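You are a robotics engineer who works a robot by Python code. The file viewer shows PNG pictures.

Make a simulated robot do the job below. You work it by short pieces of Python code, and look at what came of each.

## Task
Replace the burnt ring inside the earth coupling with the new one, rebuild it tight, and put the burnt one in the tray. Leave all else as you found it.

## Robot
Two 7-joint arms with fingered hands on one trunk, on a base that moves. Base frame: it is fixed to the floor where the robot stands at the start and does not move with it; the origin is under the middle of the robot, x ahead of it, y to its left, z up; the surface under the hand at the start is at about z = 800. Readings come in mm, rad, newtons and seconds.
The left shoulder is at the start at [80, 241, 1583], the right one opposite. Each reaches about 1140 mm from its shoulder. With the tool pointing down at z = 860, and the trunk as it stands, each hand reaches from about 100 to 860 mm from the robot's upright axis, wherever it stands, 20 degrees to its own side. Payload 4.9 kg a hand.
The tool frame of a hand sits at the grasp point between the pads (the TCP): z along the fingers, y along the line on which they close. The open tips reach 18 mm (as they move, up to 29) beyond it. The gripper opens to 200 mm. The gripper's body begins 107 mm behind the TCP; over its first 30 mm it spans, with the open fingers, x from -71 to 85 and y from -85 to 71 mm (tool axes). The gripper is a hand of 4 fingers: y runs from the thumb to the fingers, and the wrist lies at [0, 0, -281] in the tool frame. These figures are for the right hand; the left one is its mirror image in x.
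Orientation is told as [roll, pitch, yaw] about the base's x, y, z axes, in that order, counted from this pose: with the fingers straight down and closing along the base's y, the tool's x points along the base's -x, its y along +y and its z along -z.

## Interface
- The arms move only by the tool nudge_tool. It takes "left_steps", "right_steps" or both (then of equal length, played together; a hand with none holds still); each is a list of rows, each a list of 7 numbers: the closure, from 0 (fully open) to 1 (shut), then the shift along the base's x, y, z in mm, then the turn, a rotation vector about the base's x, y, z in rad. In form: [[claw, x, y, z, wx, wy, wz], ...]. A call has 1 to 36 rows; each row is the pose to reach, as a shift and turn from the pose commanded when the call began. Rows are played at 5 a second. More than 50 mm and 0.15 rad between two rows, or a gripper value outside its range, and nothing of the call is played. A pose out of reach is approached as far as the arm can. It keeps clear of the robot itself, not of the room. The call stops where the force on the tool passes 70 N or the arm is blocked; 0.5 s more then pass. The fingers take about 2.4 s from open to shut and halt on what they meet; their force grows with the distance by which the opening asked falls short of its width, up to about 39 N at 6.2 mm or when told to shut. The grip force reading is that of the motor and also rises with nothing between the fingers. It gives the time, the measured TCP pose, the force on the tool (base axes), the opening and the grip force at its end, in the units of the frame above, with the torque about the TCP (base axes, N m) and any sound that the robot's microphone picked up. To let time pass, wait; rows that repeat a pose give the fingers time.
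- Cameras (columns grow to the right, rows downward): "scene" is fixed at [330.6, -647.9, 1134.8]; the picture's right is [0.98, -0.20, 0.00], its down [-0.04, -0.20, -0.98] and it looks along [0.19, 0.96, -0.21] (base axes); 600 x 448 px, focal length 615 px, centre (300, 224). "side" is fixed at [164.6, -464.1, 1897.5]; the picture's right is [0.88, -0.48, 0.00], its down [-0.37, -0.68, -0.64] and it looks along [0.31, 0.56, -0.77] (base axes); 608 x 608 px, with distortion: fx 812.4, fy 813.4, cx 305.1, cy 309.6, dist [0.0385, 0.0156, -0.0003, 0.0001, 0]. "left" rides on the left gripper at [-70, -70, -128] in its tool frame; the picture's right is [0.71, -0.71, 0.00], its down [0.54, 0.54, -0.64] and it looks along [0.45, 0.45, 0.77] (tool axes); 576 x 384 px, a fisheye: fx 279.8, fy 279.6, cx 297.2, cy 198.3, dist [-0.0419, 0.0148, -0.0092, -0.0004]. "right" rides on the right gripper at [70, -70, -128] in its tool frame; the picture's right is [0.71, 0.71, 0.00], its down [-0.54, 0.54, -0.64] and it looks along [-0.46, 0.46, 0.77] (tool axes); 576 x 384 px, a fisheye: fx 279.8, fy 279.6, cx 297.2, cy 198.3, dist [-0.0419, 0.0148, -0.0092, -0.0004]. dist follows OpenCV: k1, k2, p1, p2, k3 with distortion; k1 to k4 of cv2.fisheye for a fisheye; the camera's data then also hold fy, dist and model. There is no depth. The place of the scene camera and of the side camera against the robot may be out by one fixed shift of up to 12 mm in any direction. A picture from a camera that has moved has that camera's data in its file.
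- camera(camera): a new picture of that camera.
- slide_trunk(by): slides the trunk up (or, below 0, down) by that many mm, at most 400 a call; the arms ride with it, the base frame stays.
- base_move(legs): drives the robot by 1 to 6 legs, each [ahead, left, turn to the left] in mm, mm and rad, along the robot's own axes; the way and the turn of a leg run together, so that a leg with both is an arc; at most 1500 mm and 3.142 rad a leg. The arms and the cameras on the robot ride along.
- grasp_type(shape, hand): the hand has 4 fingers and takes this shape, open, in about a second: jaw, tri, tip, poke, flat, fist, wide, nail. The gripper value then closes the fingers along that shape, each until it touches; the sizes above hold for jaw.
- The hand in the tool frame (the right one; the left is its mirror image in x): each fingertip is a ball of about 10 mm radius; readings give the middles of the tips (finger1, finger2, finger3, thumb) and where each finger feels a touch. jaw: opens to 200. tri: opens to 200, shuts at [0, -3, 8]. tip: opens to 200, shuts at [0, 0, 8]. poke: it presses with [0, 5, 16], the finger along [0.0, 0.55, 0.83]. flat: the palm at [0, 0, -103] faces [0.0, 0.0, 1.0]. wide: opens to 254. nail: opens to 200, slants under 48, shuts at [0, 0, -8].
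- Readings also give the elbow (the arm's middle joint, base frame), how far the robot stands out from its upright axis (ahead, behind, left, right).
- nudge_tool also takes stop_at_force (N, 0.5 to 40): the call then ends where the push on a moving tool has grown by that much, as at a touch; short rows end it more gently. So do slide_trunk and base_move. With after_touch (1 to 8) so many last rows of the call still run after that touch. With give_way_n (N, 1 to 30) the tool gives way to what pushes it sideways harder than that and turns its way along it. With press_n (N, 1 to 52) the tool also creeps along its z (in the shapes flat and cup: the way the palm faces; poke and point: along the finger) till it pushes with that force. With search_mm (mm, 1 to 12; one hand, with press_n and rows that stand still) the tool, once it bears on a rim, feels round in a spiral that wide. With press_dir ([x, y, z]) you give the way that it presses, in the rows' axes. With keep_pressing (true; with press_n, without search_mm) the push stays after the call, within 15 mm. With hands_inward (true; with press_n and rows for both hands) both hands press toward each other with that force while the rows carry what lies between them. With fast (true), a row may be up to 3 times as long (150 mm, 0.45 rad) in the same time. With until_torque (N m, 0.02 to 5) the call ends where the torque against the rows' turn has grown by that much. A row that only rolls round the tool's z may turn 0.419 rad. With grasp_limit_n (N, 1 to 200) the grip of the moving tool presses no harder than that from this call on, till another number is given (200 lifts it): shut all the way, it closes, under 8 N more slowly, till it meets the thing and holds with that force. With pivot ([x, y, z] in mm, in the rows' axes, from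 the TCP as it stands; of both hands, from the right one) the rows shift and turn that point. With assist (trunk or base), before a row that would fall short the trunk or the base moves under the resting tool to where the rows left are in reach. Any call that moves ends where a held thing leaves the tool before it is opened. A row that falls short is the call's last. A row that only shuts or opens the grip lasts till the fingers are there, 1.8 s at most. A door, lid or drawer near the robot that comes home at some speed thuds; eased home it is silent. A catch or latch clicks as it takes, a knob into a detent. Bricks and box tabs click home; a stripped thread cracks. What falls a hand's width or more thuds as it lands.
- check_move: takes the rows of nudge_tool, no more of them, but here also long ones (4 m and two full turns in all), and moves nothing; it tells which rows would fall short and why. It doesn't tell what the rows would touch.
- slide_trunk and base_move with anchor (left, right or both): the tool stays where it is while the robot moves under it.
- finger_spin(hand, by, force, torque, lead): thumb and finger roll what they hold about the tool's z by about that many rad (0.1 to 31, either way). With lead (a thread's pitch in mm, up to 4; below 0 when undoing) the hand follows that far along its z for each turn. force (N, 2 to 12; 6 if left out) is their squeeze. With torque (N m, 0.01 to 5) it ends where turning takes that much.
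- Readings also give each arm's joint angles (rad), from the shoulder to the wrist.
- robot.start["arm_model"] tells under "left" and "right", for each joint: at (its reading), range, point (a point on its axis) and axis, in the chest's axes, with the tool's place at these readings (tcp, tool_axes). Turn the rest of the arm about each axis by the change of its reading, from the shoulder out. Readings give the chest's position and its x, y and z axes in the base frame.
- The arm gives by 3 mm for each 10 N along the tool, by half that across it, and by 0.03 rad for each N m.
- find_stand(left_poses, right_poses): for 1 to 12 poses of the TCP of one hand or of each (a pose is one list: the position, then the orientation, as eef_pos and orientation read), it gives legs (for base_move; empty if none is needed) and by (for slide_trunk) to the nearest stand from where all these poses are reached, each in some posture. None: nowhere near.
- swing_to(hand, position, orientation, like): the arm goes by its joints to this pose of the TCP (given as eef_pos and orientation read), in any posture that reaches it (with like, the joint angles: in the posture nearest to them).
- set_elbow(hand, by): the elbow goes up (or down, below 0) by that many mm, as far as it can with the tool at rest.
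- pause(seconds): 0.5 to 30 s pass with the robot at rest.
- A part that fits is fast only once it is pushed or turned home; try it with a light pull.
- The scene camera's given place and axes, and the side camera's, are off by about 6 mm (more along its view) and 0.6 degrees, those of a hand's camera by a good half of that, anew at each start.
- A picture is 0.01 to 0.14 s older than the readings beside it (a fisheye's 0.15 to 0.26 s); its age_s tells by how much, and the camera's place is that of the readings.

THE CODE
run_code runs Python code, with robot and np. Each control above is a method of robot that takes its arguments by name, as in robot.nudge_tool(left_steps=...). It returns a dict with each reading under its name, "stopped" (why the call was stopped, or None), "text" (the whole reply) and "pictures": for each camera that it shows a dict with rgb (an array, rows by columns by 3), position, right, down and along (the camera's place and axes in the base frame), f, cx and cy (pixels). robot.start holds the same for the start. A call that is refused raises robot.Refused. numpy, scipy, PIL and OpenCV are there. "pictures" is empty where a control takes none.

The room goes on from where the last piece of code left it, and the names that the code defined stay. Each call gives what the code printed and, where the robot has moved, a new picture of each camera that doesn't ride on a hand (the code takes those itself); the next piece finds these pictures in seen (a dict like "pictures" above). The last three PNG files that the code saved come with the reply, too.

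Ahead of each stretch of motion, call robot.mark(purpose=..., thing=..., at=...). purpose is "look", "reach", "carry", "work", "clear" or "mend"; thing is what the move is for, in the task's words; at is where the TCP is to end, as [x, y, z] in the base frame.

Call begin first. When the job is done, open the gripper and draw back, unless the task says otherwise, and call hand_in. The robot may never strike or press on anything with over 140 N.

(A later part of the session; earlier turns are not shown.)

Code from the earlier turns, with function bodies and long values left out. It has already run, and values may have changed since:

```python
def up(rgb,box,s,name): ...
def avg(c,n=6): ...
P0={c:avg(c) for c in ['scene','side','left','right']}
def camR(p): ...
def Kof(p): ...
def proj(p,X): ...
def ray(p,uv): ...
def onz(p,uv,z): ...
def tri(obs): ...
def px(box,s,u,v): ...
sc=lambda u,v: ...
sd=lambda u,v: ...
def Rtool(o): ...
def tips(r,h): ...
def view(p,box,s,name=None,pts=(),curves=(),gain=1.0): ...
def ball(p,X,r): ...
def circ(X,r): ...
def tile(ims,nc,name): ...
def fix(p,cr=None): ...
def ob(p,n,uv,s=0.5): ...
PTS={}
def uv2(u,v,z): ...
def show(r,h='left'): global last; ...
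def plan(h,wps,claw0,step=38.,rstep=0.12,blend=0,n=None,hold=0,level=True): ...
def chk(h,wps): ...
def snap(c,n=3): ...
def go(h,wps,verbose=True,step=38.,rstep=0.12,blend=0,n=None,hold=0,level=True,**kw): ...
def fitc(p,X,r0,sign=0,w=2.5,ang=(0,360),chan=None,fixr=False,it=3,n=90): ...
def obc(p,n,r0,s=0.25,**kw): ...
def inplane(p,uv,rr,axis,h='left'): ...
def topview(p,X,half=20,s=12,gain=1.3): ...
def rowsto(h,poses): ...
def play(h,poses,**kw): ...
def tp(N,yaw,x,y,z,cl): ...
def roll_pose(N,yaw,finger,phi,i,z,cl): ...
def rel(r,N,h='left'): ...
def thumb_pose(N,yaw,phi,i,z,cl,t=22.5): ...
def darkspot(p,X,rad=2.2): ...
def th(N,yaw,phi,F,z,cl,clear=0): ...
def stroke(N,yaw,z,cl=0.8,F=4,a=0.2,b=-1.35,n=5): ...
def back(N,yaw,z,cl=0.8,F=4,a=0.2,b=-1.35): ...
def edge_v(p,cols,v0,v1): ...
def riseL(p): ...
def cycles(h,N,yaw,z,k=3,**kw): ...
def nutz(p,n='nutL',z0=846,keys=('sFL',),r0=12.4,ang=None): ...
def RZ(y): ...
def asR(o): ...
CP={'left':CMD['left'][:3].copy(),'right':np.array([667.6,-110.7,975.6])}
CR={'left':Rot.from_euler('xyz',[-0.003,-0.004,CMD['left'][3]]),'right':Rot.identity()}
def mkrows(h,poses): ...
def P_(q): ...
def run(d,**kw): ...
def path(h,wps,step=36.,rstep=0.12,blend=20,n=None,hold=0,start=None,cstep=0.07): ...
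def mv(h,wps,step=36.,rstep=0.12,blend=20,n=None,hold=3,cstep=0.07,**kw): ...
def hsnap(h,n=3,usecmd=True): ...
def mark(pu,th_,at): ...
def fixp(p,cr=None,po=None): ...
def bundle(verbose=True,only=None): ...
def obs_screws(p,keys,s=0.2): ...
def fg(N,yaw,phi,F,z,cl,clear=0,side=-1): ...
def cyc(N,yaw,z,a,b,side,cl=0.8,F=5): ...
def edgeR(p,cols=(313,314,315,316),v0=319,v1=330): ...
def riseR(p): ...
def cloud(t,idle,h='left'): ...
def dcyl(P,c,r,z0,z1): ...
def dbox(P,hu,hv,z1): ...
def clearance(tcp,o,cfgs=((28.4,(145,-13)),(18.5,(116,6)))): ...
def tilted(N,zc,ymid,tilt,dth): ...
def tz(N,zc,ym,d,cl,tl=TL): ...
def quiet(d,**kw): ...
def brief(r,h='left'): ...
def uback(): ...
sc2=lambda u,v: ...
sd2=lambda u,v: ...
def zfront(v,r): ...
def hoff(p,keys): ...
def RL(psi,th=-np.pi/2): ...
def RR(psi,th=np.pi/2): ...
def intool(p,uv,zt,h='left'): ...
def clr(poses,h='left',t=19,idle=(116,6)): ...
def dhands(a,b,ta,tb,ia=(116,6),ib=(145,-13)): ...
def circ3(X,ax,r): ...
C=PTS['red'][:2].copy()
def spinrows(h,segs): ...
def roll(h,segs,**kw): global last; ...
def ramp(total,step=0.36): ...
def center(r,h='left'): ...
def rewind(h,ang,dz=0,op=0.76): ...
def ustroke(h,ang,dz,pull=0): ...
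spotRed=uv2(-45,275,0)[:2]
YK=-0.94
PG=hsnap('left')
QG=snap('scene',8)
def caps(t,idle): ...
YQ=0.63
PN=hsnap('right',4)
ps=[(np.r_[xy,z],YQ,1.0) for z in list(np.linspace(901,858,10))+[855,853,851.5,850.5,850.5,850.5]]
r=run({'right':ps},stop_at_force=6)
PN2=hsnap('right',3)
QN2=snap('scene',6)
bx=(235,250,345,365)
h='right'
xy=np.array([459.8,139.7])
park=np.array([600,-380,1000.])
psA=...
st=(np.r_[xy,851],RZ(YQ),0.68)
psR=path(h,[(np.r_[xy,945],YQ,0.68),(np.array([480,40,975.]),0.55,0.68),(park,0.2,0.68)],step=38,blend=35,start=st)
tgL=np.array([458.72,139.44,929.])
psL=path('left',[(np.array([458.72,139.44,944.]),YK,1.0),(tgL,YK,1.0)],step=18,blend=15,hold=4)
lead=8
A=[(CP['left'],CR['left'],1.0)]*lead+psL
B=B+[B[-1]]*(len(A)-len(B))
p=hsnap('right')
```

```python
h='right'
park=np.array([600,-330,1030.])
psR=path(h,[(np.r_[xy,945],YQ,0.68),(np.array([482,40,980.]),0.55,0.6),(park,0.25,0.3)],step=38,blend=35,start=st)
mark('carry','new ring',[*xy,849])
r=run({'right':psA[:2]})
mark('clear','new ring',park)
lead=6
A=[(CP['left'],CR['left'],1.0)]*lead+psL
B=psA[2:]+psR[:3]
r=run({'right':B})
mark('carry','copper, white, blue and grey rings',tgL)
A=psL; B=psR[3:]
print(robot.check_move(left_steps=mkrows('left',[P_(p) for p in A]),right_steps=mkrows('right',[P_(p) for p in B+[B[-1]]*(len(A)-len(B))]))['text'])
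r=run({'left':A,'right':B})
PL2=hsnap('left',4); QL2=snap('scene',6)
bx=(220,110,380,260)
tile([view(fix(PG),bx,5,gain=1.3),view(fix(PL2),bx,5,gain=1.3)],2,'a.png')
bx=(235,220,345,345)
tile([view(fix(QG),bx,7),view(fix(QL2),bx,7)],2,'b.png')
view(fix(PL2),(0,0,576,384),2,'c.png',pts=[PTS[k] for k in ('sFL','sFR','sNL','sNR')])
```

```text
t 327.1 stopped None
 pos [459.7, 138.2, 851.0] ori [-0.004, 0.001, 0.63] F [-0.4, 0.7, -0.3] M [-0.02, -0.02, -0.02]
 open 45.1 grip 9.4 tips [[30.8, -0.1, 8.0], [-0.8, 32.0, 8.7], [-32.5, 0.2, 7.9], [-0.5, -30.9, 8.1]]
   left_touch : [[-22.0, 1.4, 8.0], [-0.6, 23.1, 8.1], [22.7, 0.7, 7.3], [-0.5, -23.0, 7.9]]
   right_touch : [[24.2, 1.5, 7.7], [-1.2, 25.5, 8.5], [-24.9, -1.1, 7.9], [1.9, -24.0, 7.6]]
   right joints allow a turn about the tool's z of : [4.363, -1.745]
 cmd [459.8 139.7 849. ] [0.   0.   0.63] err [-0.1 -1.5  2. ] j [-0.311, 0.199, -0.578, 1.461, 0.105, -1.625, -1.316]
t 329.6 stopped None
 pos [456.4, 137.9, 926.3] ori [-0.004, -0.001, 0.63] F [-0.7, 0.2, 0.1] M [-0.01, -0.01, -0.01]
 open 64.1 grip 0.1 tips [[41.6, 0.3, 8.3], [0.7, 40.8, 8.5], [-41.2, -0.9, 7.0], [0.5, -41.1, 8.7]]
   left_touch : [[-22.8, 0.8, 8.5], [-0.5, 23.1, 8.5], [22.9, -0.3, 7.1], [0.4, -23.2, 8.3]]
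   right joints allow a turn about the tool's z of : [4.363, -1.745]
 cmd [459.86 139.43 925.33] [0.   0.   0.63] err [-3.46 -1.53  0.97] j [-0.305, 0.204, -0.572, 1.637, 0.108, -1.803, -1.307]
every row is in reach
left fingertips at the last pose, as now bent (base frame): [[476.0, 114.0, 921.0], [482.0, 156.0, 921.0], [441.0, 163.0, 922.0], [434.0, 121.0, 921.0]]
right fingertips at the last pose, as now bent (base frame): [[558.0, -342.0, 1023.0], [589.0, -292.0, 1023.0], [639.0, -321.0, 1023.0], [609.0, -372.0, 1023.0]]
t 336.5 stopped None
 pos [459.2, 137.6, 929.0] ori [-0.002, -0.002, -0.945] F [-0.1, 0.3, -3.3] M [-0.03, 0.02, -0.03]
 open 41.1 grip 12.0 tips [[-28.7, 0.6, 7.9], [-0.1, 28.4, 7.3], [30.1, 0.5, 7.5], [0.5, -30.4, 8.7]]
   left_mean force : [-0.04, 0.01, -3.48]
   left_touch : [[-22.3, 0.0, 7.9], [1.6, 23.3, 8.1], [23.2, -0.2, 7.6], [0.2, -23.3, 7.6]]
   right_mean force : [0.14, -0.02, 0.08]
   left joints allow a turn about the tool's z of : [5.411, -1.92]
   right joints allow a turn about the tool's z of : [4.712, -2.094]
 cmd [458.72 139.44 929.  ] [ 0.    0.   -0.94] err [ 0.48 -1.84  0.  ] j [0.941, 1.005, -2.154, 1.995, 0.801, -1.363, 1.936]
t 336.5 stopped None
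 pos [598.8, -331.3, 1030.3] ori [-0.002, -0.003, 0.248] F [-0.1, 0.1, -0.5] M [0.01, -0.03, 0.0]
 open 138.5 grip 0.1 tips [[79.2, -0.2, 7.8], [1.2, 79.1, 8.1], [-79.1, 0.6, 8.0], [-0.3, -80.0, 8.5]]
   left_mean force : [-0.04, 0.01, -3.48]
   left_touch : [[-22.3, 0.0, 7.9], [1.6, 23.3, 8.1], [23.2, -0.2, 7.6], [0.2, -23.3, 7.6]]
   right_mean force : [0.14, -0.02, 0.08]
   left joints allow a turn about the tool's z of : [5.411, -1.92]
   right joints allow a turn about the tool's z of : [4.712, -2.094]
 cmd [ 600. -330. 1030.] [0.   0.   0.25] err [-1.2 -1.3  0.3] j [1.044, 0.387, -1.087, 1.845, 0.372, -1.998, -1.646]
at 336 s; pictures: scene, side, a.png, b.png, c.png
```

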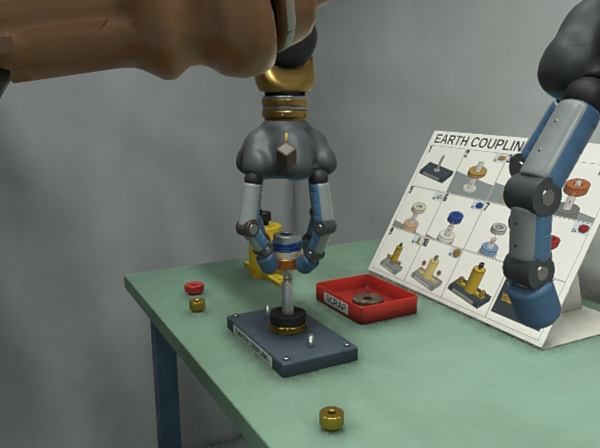

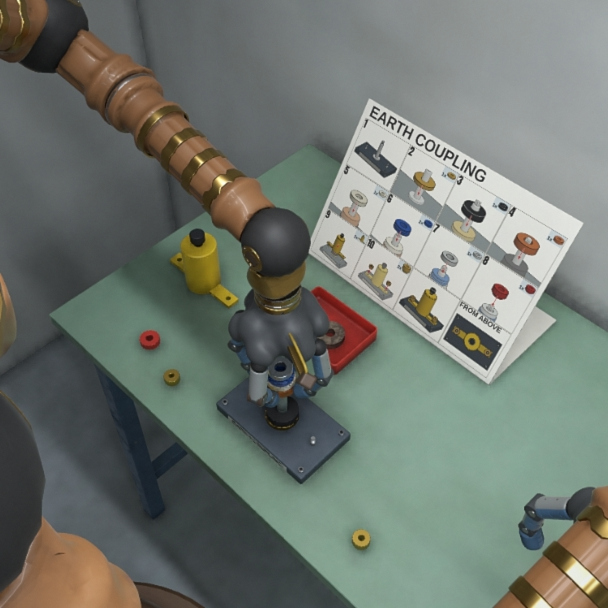

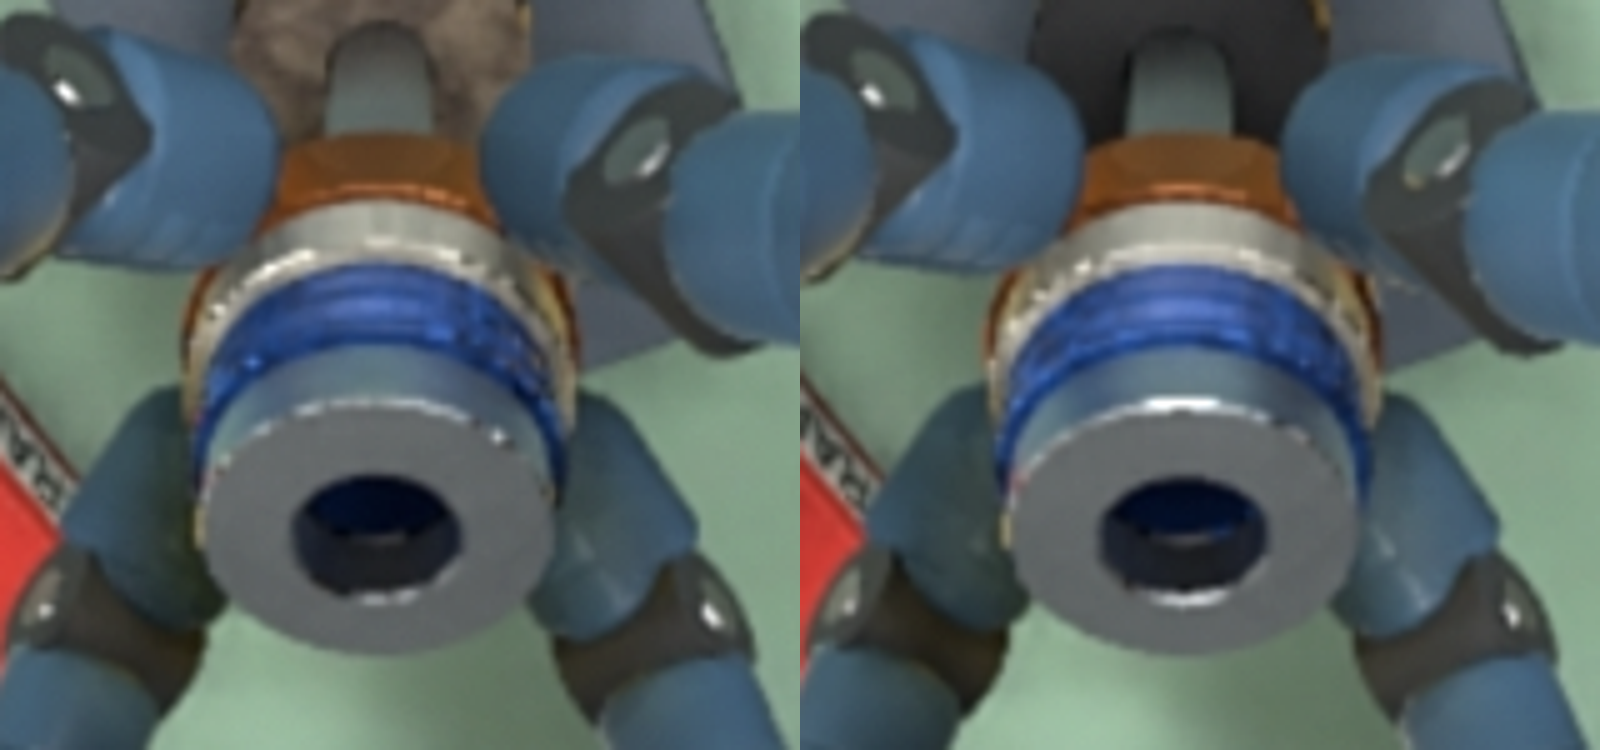

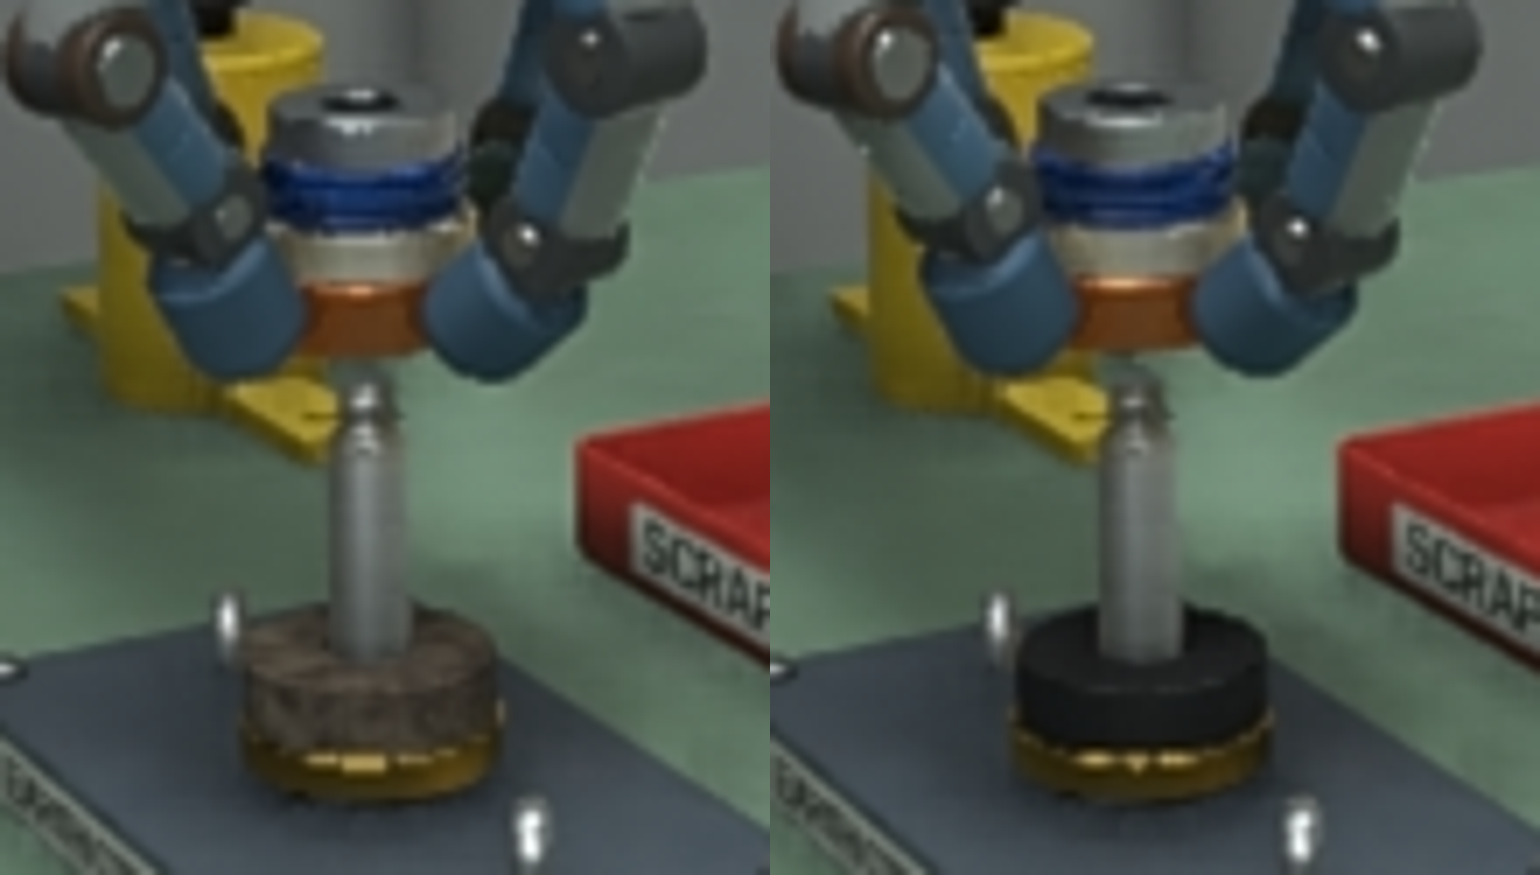

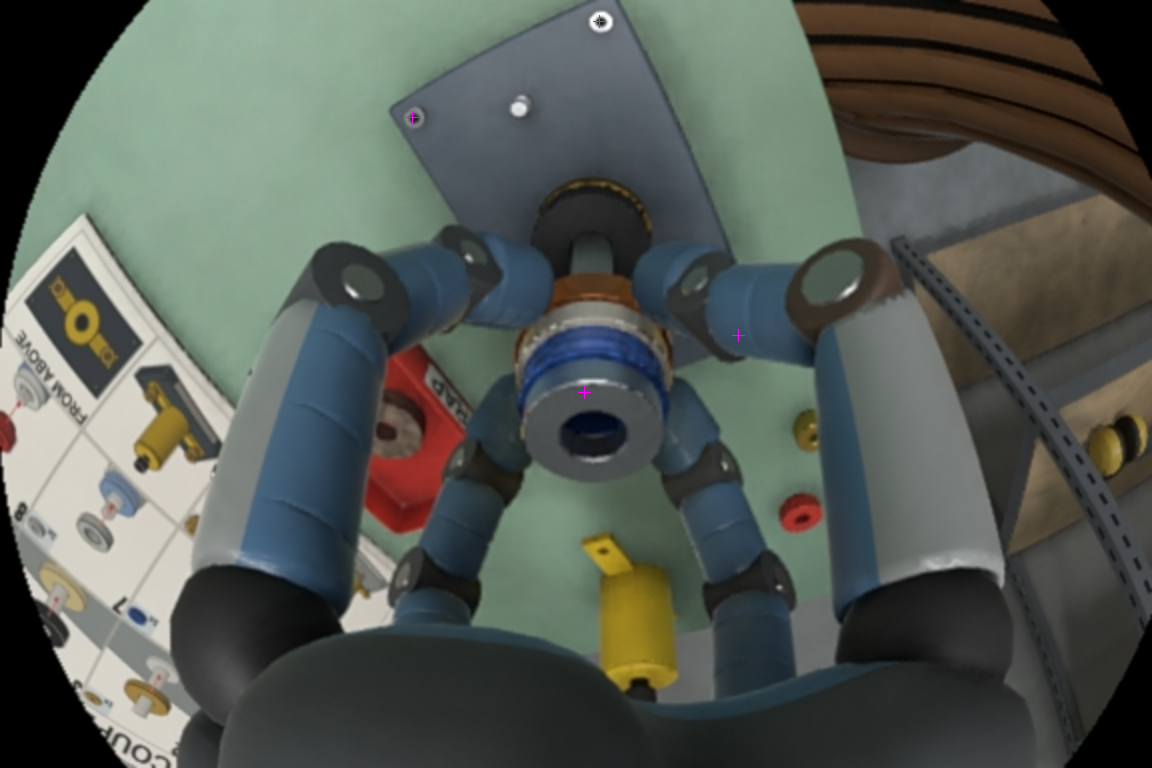

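```python
h='left'
xy=np.array([458.8,139.3])
mark('carry','copper, white, blue and grey rings',[*xy,863])
ps=[(np.r_[xy,z],YK,1.0) for z in list(np.linspace(925.5,868,15))+[865.5,863.8,862.6,861.8,861.8,861.8]]
r=run({'left':ps},stop_at_force=7)
print(r['left_fingertips'],center(r,'left'))
PL3=hsnap('left',3); QL3=snap('scene',6)
bx=(220,110,380,260)
tile([view(fix(PL2),bx,5,gain=1.3),view(fix(PL3),bx,5,gain=1.3)],2,'a.png')
bx=(235,250,345,365)
view(fix(QL3),bx,8,'b.png',curves=[circ([*C,846.5],22.7),circ([*C,891],18)])
```

```text
t 340.9 stopped None
 pos [459.2, 138.4, 862.9] ori [-0.002, -0.002, -0.945] F [0.5, 2.3, -0.2] M [0.02, -0.01, -0.03]
 open 40.7 grip 11.9 tips [[-28.7, 0.6, 7.9], [-0.3, 30.0, 8.1], [30.1, 0.5, 7.5], [0.5, -30.4, 8.7]]
   left_mean force : [1.08, 0.86, -0.29]
   left_touch : [[-22.1, 1.4, 8.3], [1.3, 22.5, 8.7], [22.7, 0.1, 7.8], [0.6, -23.0, 7.9]]
   right_mean force : [-0.02, 0.0, -0.08]
   left joints allow a turn about the tool's z of : [5.411, -1.745]
 cmd [458.8 139.3 861.8] [ 0.    0.   -0.94] err [ 0.4 -0.9  1.1] j [0.927, 0.937, -2.21, 1.847, 0.744, -1.264, 1.894]
[[-28.7, 0.6, 7.9], [-0.3, 30.0, 8.1], [30.1, 0.5, 7.5], [0.5, -30.4, 8.7]] [ 0.7 -0.2]
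at 341 s; pictures: scene, side, a.png, b.png
```

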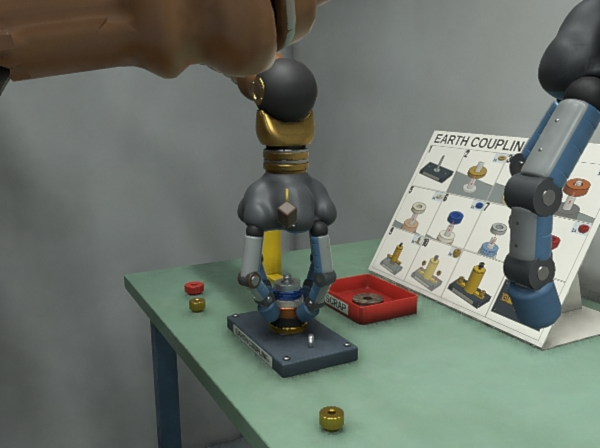

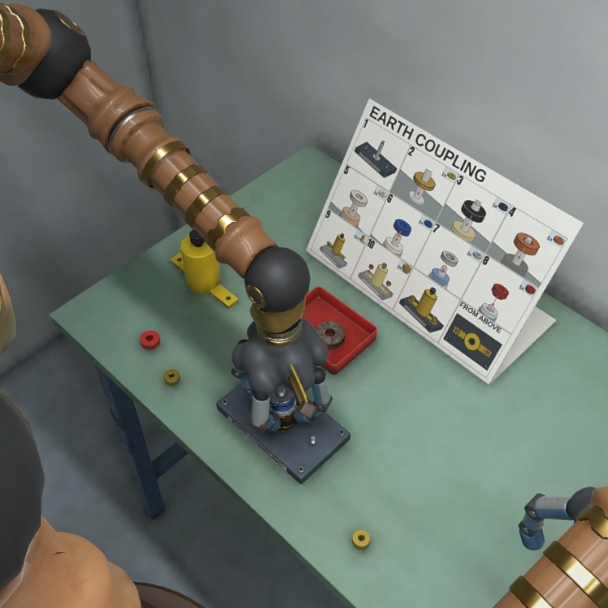

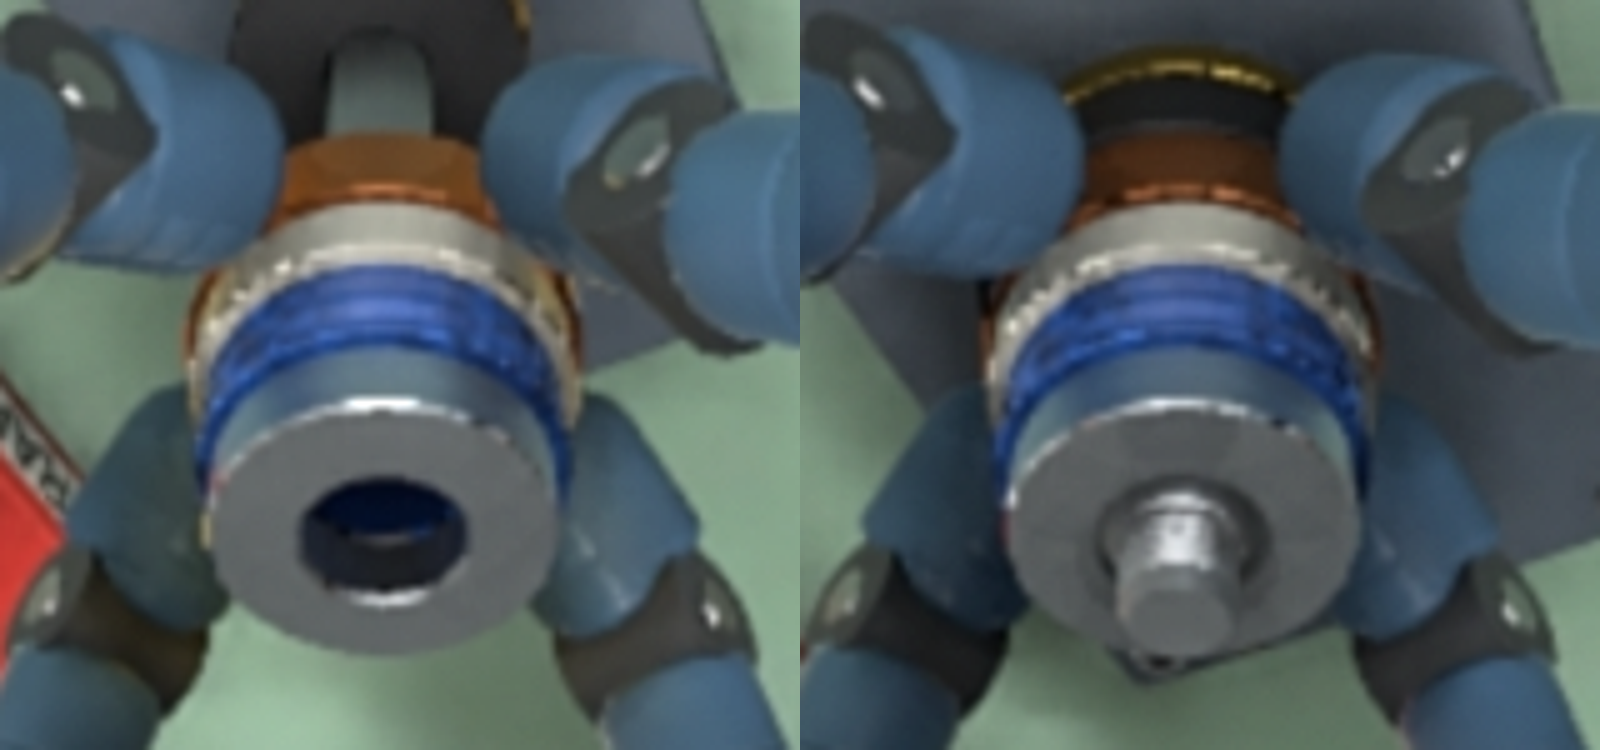

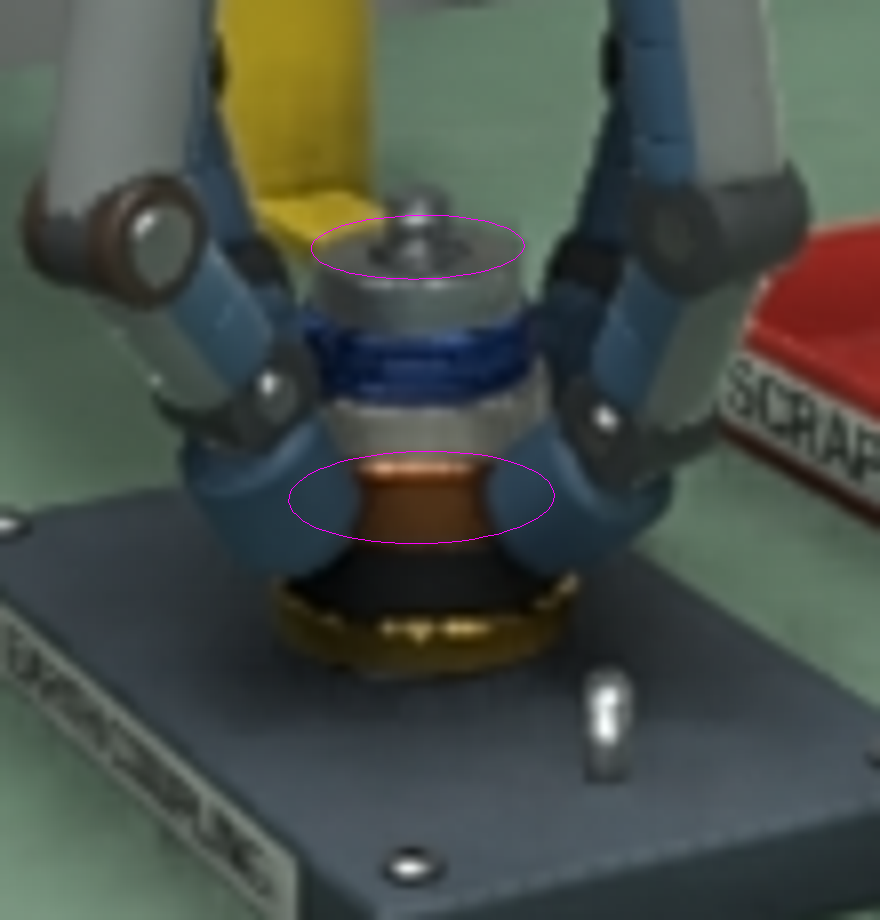

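```python
print([ (j['range']) for j in robot.start['arm_model']['left']['joints']] if 'joints' in robot.start['arm_model']['left'] else robot.start['arm_model']['left'])
print(spotRed)
h='left'
YN=0.2
sr=np.array(spotRed[:2],float)
psA=[(np.r_[xy,862.3],YK,0.68),(np.r_[xy,862.3],YK,0.68),(np.r_[xy,864],YK,0.68)]
st=(np.r_[xy,864],RZ(YK),0.68)
psB=path(h,[(np.r_[xy,942],YK,0.68),(np.array([430,200,948.]),YK+0.3,0.68),(np.r_[sr+[8,-20],885],YN,0.70),(np.r_[sr,850],YN,0.70)],step=34,blend=30,start=st,hold=3)
ps=psA+psB
print(len(ps)); print(robot.check_move(left_steps=mkrows('left',[P_(p) for p in ps]))['text'])
print(np.array([p[0] for p in ps]).round(0))
print(clr(ps[6:],'left',42,None))
```

```text
{'at': [0.15254, 0.28833, 0.21764, 1.72526, -0.0665, -2.00329, 1.18106], 'range': [[-1.8675, 1.8675], [-1.15192, 2.16421], [-2.56563, 2.56563], [0.03491, 2.56563], [-2.86234, 2.86234], [-2.00713, 2.00713], [-3.00197, 3.00197]], 'point': [[73.1, 239.7, 110.9], [73.6, 239.8, 0.6], [111.8, 245.7, -127.8], [237.9, 274.2, -415.9], [365.8, 323.7, -397.1], [600.7, 420.4, -277.7], [601.2, 420.5, -347.7]], 'axis': [[-0.0041, -0.0007, 1.0], [0.152, -0.9884, -0.0001], [-0.2849, -0.0439, 0.9576], [0.3528, -0.9336, 0.0621], [-0.8369, -0.3445, -0.4254], [0.3798, -0.9251, 0.002], [-0.0072, -0.0008, 1.0]], 'slides': [False, False, False, False, False, False, False], 'tcp': [602.7, 420.6, -558.4], 'tool_axes': [[-1.0, 0.0001, -0.0072], [0.0001, 1.0, 0.0008], [0.0072, 0.0008, -1.0]]}
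[337.2  389.56]
22
every row is in reach
left fingertips at the last pose, as now bent (base frame): [[366.0, 394.0, 842.0], [331.0, 418.0, 842.0], [308.0, 383.0, 842.0], [343.0, 359.0, 842.0]]
[[459. 139. 862.]
 [459. 139. 862.]
 [459. 139. 864.]
 [459. 139. 872.]
 [459. 139. 896.]
 [459. 140. 927.]
 [453. 152. 943.]
 [442. 174. 945.]
 [432. 197. 947.]
 [420. 219. 941.]
 [409. 242. 933.]
 [398. 264. 924.]
 [387. 287. 916.]
 [375. 309. 907.]
 [364. 332. 899.]
 [353. 354. 891.]
 [343. 374. 876.]
 [339. 386. 857.]
 [337. 390. 850.]
 [337. 390. 850.]
 [337. 390. 850.]
 [337. 390. 850.]]
[ 16.83  46.12  81.75  30.5  264.57]
at 341 s; pictures: scene, side
```

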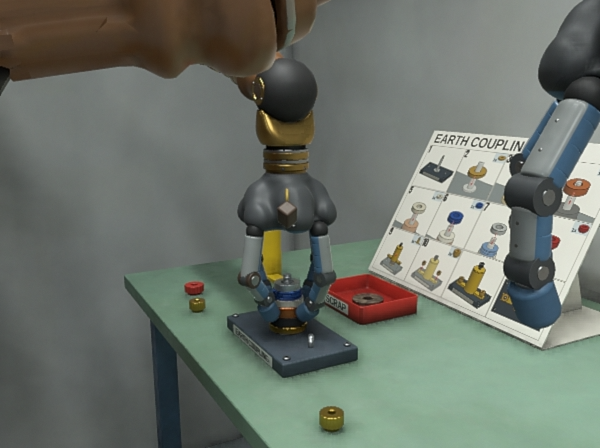

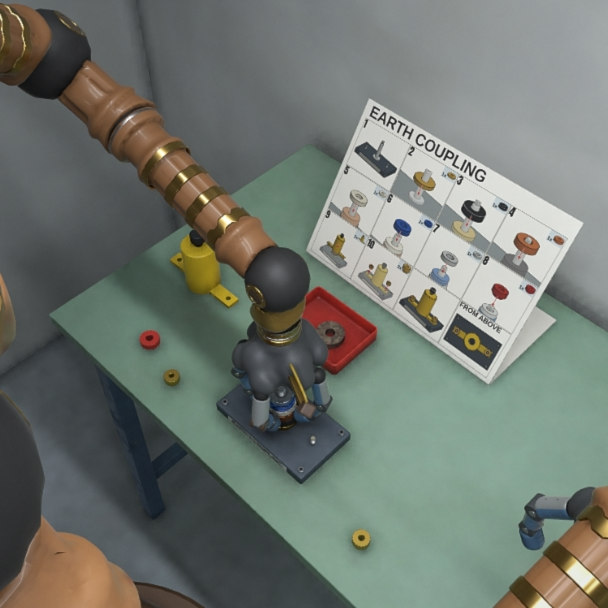

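```python
YN=0.1
psB=path(h,[(np.r_[xy,942],YK,0.68),(np.array([430,200,948.]),YK+0.3,0.68),(np.r_[sr+[8,-20],885],YN,0.70),(np.r_[sr,848],YN,0.70)],step=34,blend=30,start=st,hold=3)
mark('clear','copper, white, blue and grey rings',[*xy,942])
r=quiet({'left':psA+psB[:3]})
mark('reach','red nut',[*sr,820])
r=run({'left':psB[3:]})
PR=hsnap('left',4); QS=snap('scene',8)
X,rr,e,n=fitc(PR,[*sr,816.3],16.3,w=3,chan=[1,-1,0],ang=(0,360))
print(X,rr,e,n)
X2,rr2,e2,n2=fitc(PR,[*X[:2],816.3],6.0,w=2.5,chan=[1,-1,0]); print(X2,rr2,e2,n2)
uv=proj(fix(PR),X)[0]
view(fix(PR),(uv[0]-60,uv[1]-50,uv[0]+60,uv[1]+50),8,'a.png',curves=[circ(X,rr),circ(X2,rr2)],pts=[[*sr,816.3]])
bx=(235,250,345,365)
view(fix(QS),bx,8,'b.png',curves=[circ([*C,846.5],22.7),circ([*C,891],18)])
```

```text
t 346.7 stopped None
 pos [336.0, 388.7, 847.2] ori [-0.006, -0.003, 0.095] F [0.2, 0.3, 0.3] M [0.01, 0.04, -0.01]
 open 58.9 grip 0.1 tips [[-39.1, -0.2, 8.0], [0.2, 39.9, 7.7], [40.5, -0.5, 7.9], [0.1, -40.1, 8.1]]
   left_mean force : [-0.28, 0.49, -0.39]
   right_mean force : [-0.07, 0.11, -0.09]
   left joints allow a turn about the tool's z of : [5.585, -0.698]
 cmd [337.2  389.56 848.  ] [0.  0.  0.1] err [-1.2  -0.86 -0.8 ] j [1.726, 1.049, -2.466, 1.984, 0.641, -1.133, 2.4]
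[337.72 385.56 816.3 ] 16.617330671708228 0.1952603148932237 90
[337.34 385.58 816.3 ] 6.459355878938638 0.13260712978947087 90
at 347 s; pictures: scene, side, a.png, b.png
```

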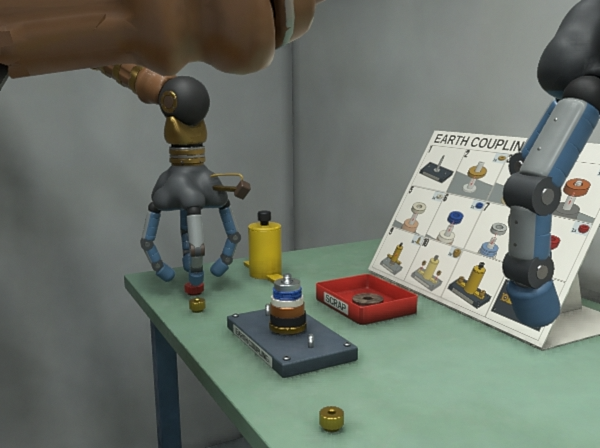

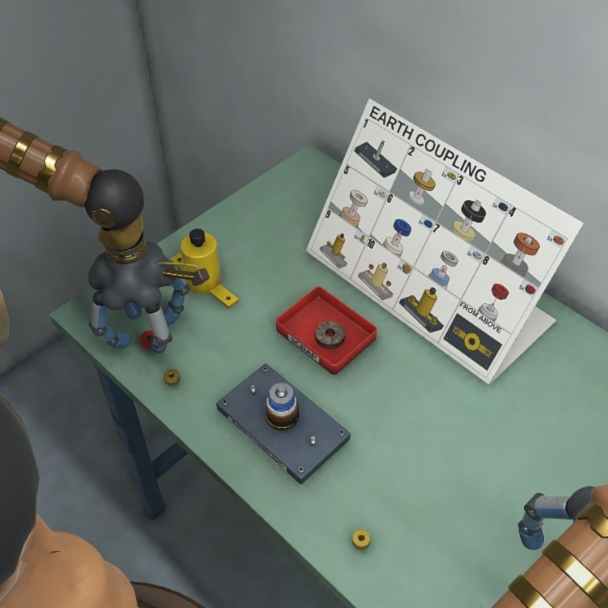

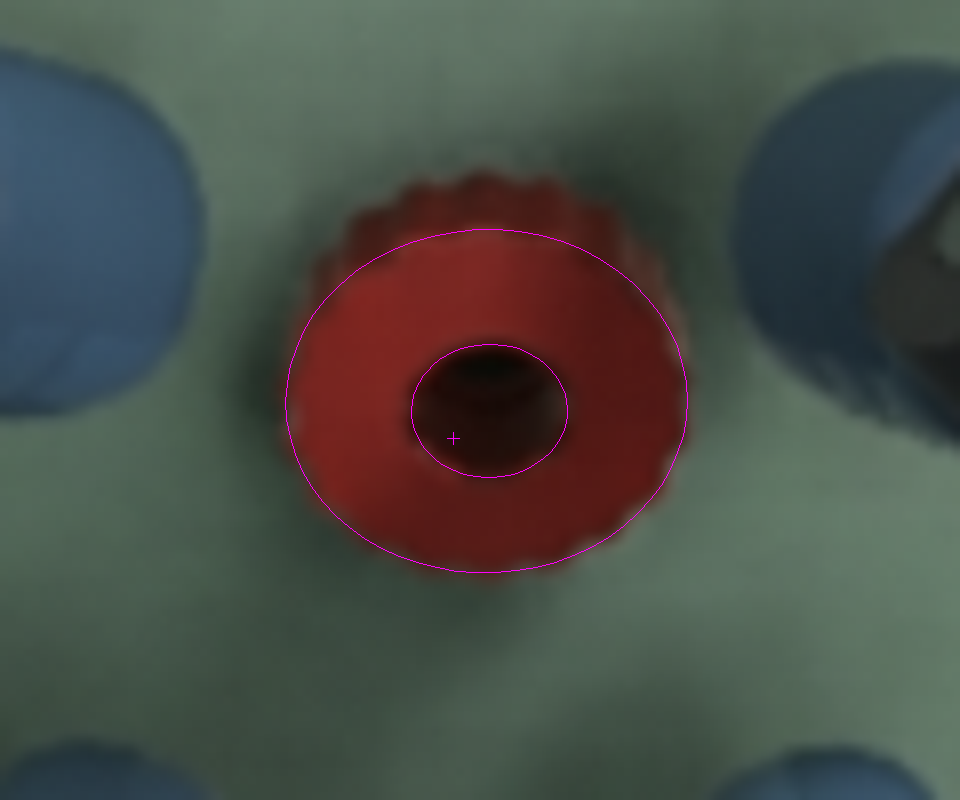

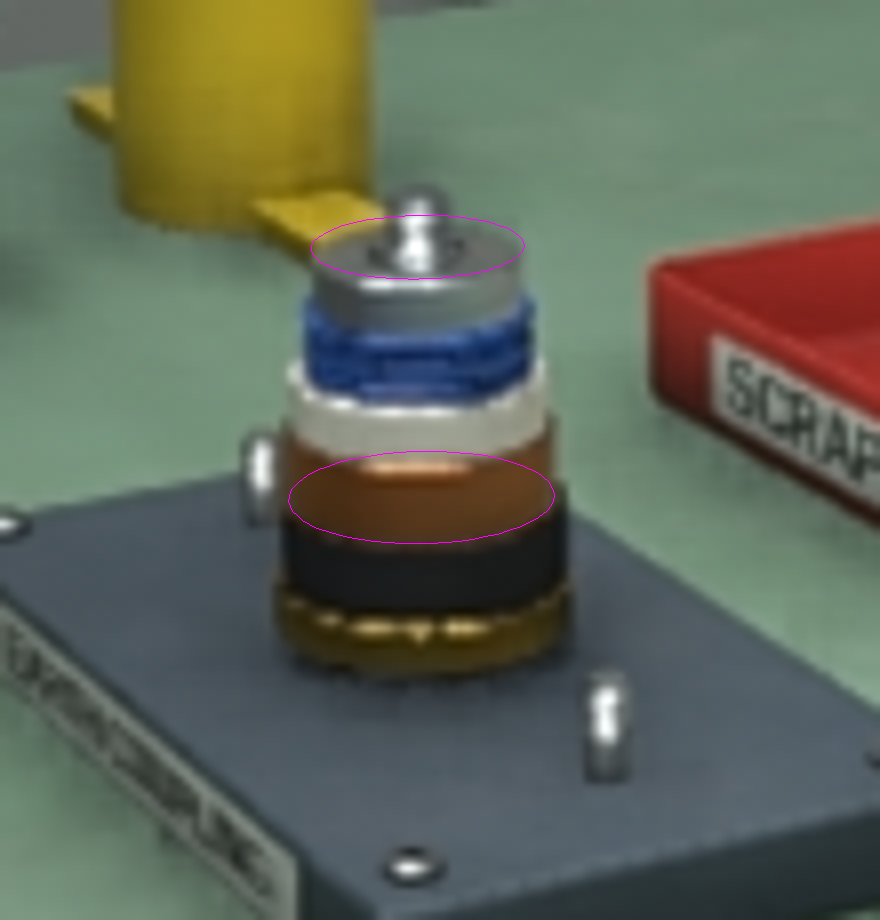

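```python
h='left'
g=np.array([336.8,387.2])
mark('reach','red nut',[*g,820])
ps=[(np.r_[g,z],YN,c) for z,c in ((842,0.71),(832,0.73),(824,0.75),(820.8,0.76),(820.3,0.76))]
r=run({'left':ps},stop_at_force=5)
r=run({'left':[(CP[h].copy(),YN,1.0)]*8},grasp_limit_n=5)
print(center(r,'left'))
PR2=hsnap('left',3)
view(fix(PR2),(220,110,380,250),6,'a.png',gain=1.4)
```

```text
t 348.5 stopped None
 pos [336.6, 386.6, 819.8] ori [-0.006, -0.003, 0.095] F [0.2, 0.4, 0.6] M [0.01, -0.02, 0.0]
 open 47.7 grip 0.1 tips [[-34.3, -0.8, 7.4], [0.8, 34.0, 8.2], [33.3, -0.1, 8.3], [0.0, -33.7, 9.2]]
   left joints allow a turn about the tool's z of : [5.585, -0.698]
 cmd [336.8 387.2 820.3] [0.  0.  0.1] err [-0.2 -0.6 -0.5] j [1.71, 1.016, -2.485, 1.918, 0.621, -1.094, 2.396]
t 351.2 stopped None
 pos [336.6, 386.6, 819.8] ori [-0.006, -0.003, 0.095] F [-0.6, -0.3, -0.4] M [-0.02, 0.02, -0.03]
 open 30.2 grip 5.1 tips [[-24.4, 0.3, 8.5], [0.1, 25.4, 8.1], [23.8, 0.2, 8.2], [0.3, -23.3, 6.5]]
   left_mean force : [0.13, -0.04, -0.06]
   left_touch : [[-16.7, 2.2, 8.0], [-0.4, 17.4, 8.8], [17.0, -0.9, 7.6], [0.0, -16.4, 7.4]]
   right_mean force : [0.17, 0.07, 0.03]
   left joints allow a turn about the tool's z of : [5.585, -0.698]
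 cmd [336.8 387.2 820.3] [0.  0.  0.1] err [-0.2 -0.6 -0.5] j [1.71, 1.016, -2.485, 1.918, 0.621, -1.094, 2.396]
[-0.3   1.05]
at 351 s; pictures: scene, side, a.png
```

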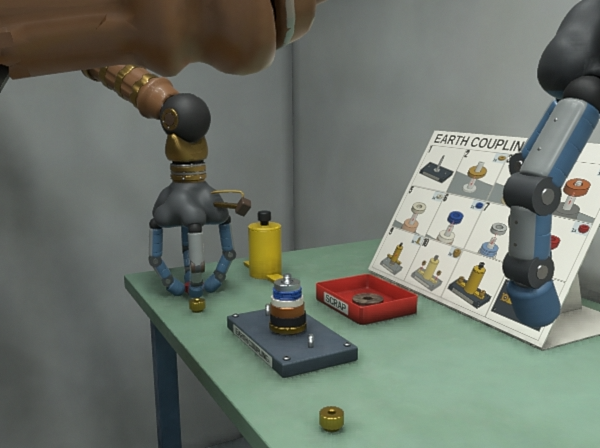

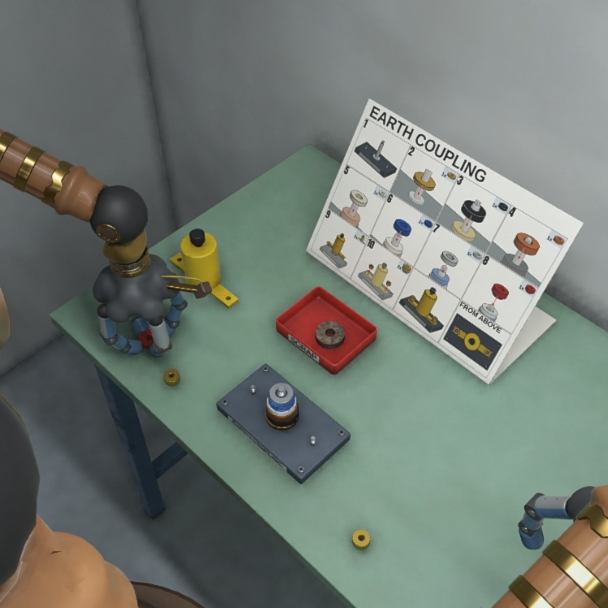

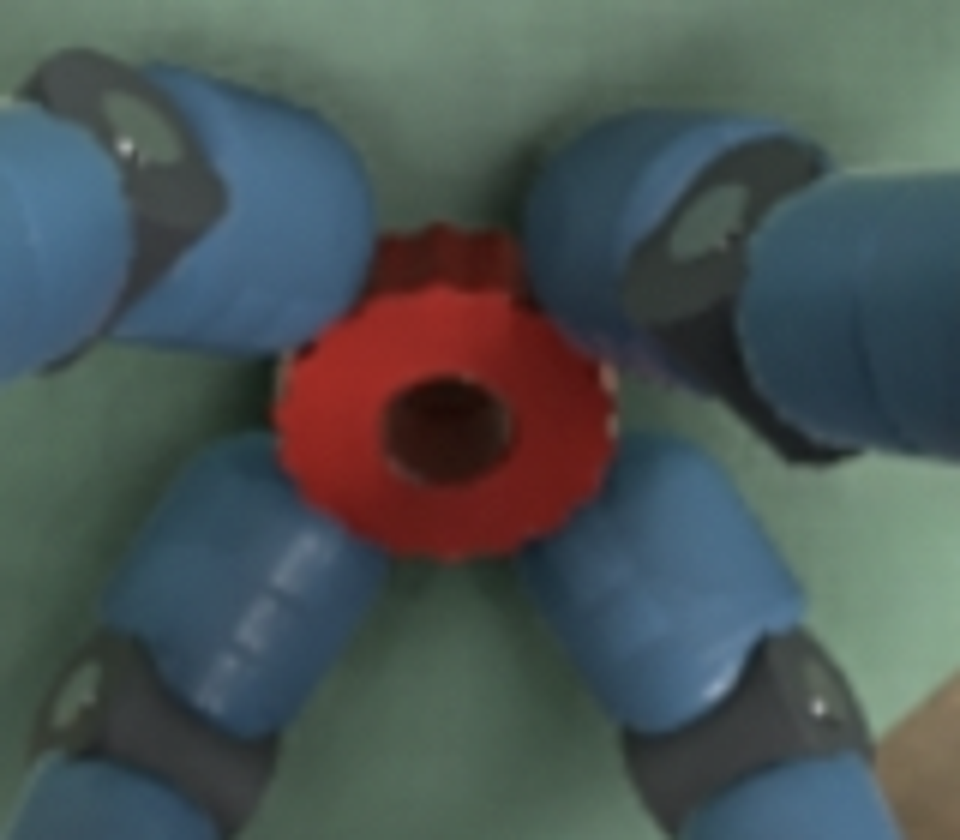

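```python
h='left'
xy=np.array([459.1,139.4])
tg=np.r_[xy,929.]
mark('carry','red nut',[*xy,917])
ps=[(np.r_[g,820.3],YN,1.0),(np.r_[g,823],YN,1.0),(np.r_[g,830],YN,1.0)]
ps+=path(h,[(np.r_[g,860],YN,1.0),(np.array([365,330,905.]),YN,1.0),(np.array([425,208,944.]),YN,1.0),(np.r_[xy,944],YN,1.0),(tg,YN,1.0)],step=30,blend=25,hold=4,start=(np.r_[g,830],RZ(YN),1.0))
print(len(ps)); t=robot.check_move(left_steps=mkrows('left',[P_(p) for p in ps]))['text']; print(t)
assert t.startswith('every')
r=run({'left':ps},grasp_limit_n=8)
print(center(r,'left'))
PR3=hsnap('left',4); QR3=snap('scene',8)
view(fix(PR3),(0,0,576,384),2,'c.png',pts=[PTS[k] for k in ('sFL','sFR','sNL','sNR')])
bx=(220,110,380,250)
view(fix(PR3),bx,6,'a.png',gain=1.4,curves=[circ([*C,891],18)])
bx=(255,235,320,310)
view(fix(QR3),bx,14,'b.png',curves=[[[*C,850],[*C,940]]])
```

```text
21
every row is in reach
left fingertips at the last pose, as now bent (base frame): [[484.0, 141.0, 921.0], [457.0, 163.0, 921.0], [435.0, 136.0, 921.0], [461.0, 116.0, 922.0]]
t 356.4 stopped None
 pos [458.4, 138.7, 928.8] ori [-0.006, -0.003, 0.095] F [0.3, -0.5, -0.8] M [-0.01, 0.05, -0.01]
 open 30.1 grip 8.3 tips [[-24.4, 0.3, 8.5], [0.2, 24.1, 7.4], [22.6, -0.4, 7.8], [-0.2, -22.9, 8.2]]
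   left_mean force : [0.2, 0.13, -0.14]
   left_touch : [[-18.5, 1.7, 8.5], [-1.2, 17.0, 6.6], [16.0, -1.0, 8.4], [0.2, -15.8, 7.7]]
   right_mean force : [-0.09, 0.07, 0.02]
   left joints allow a turn about the tool's z of : [6.283, -0.873]
 cmd [459.1 139.4 929. ] [0.  0.  0.1] err [-0.7 -0.7 -0.2] j [1.183, 0.698, -2.056, 1.993, 0.602, -1.606, 2.684]
[-0.9  0.6]
at 356 s; pictures: scene, side, c.png, a.png, b.png
```

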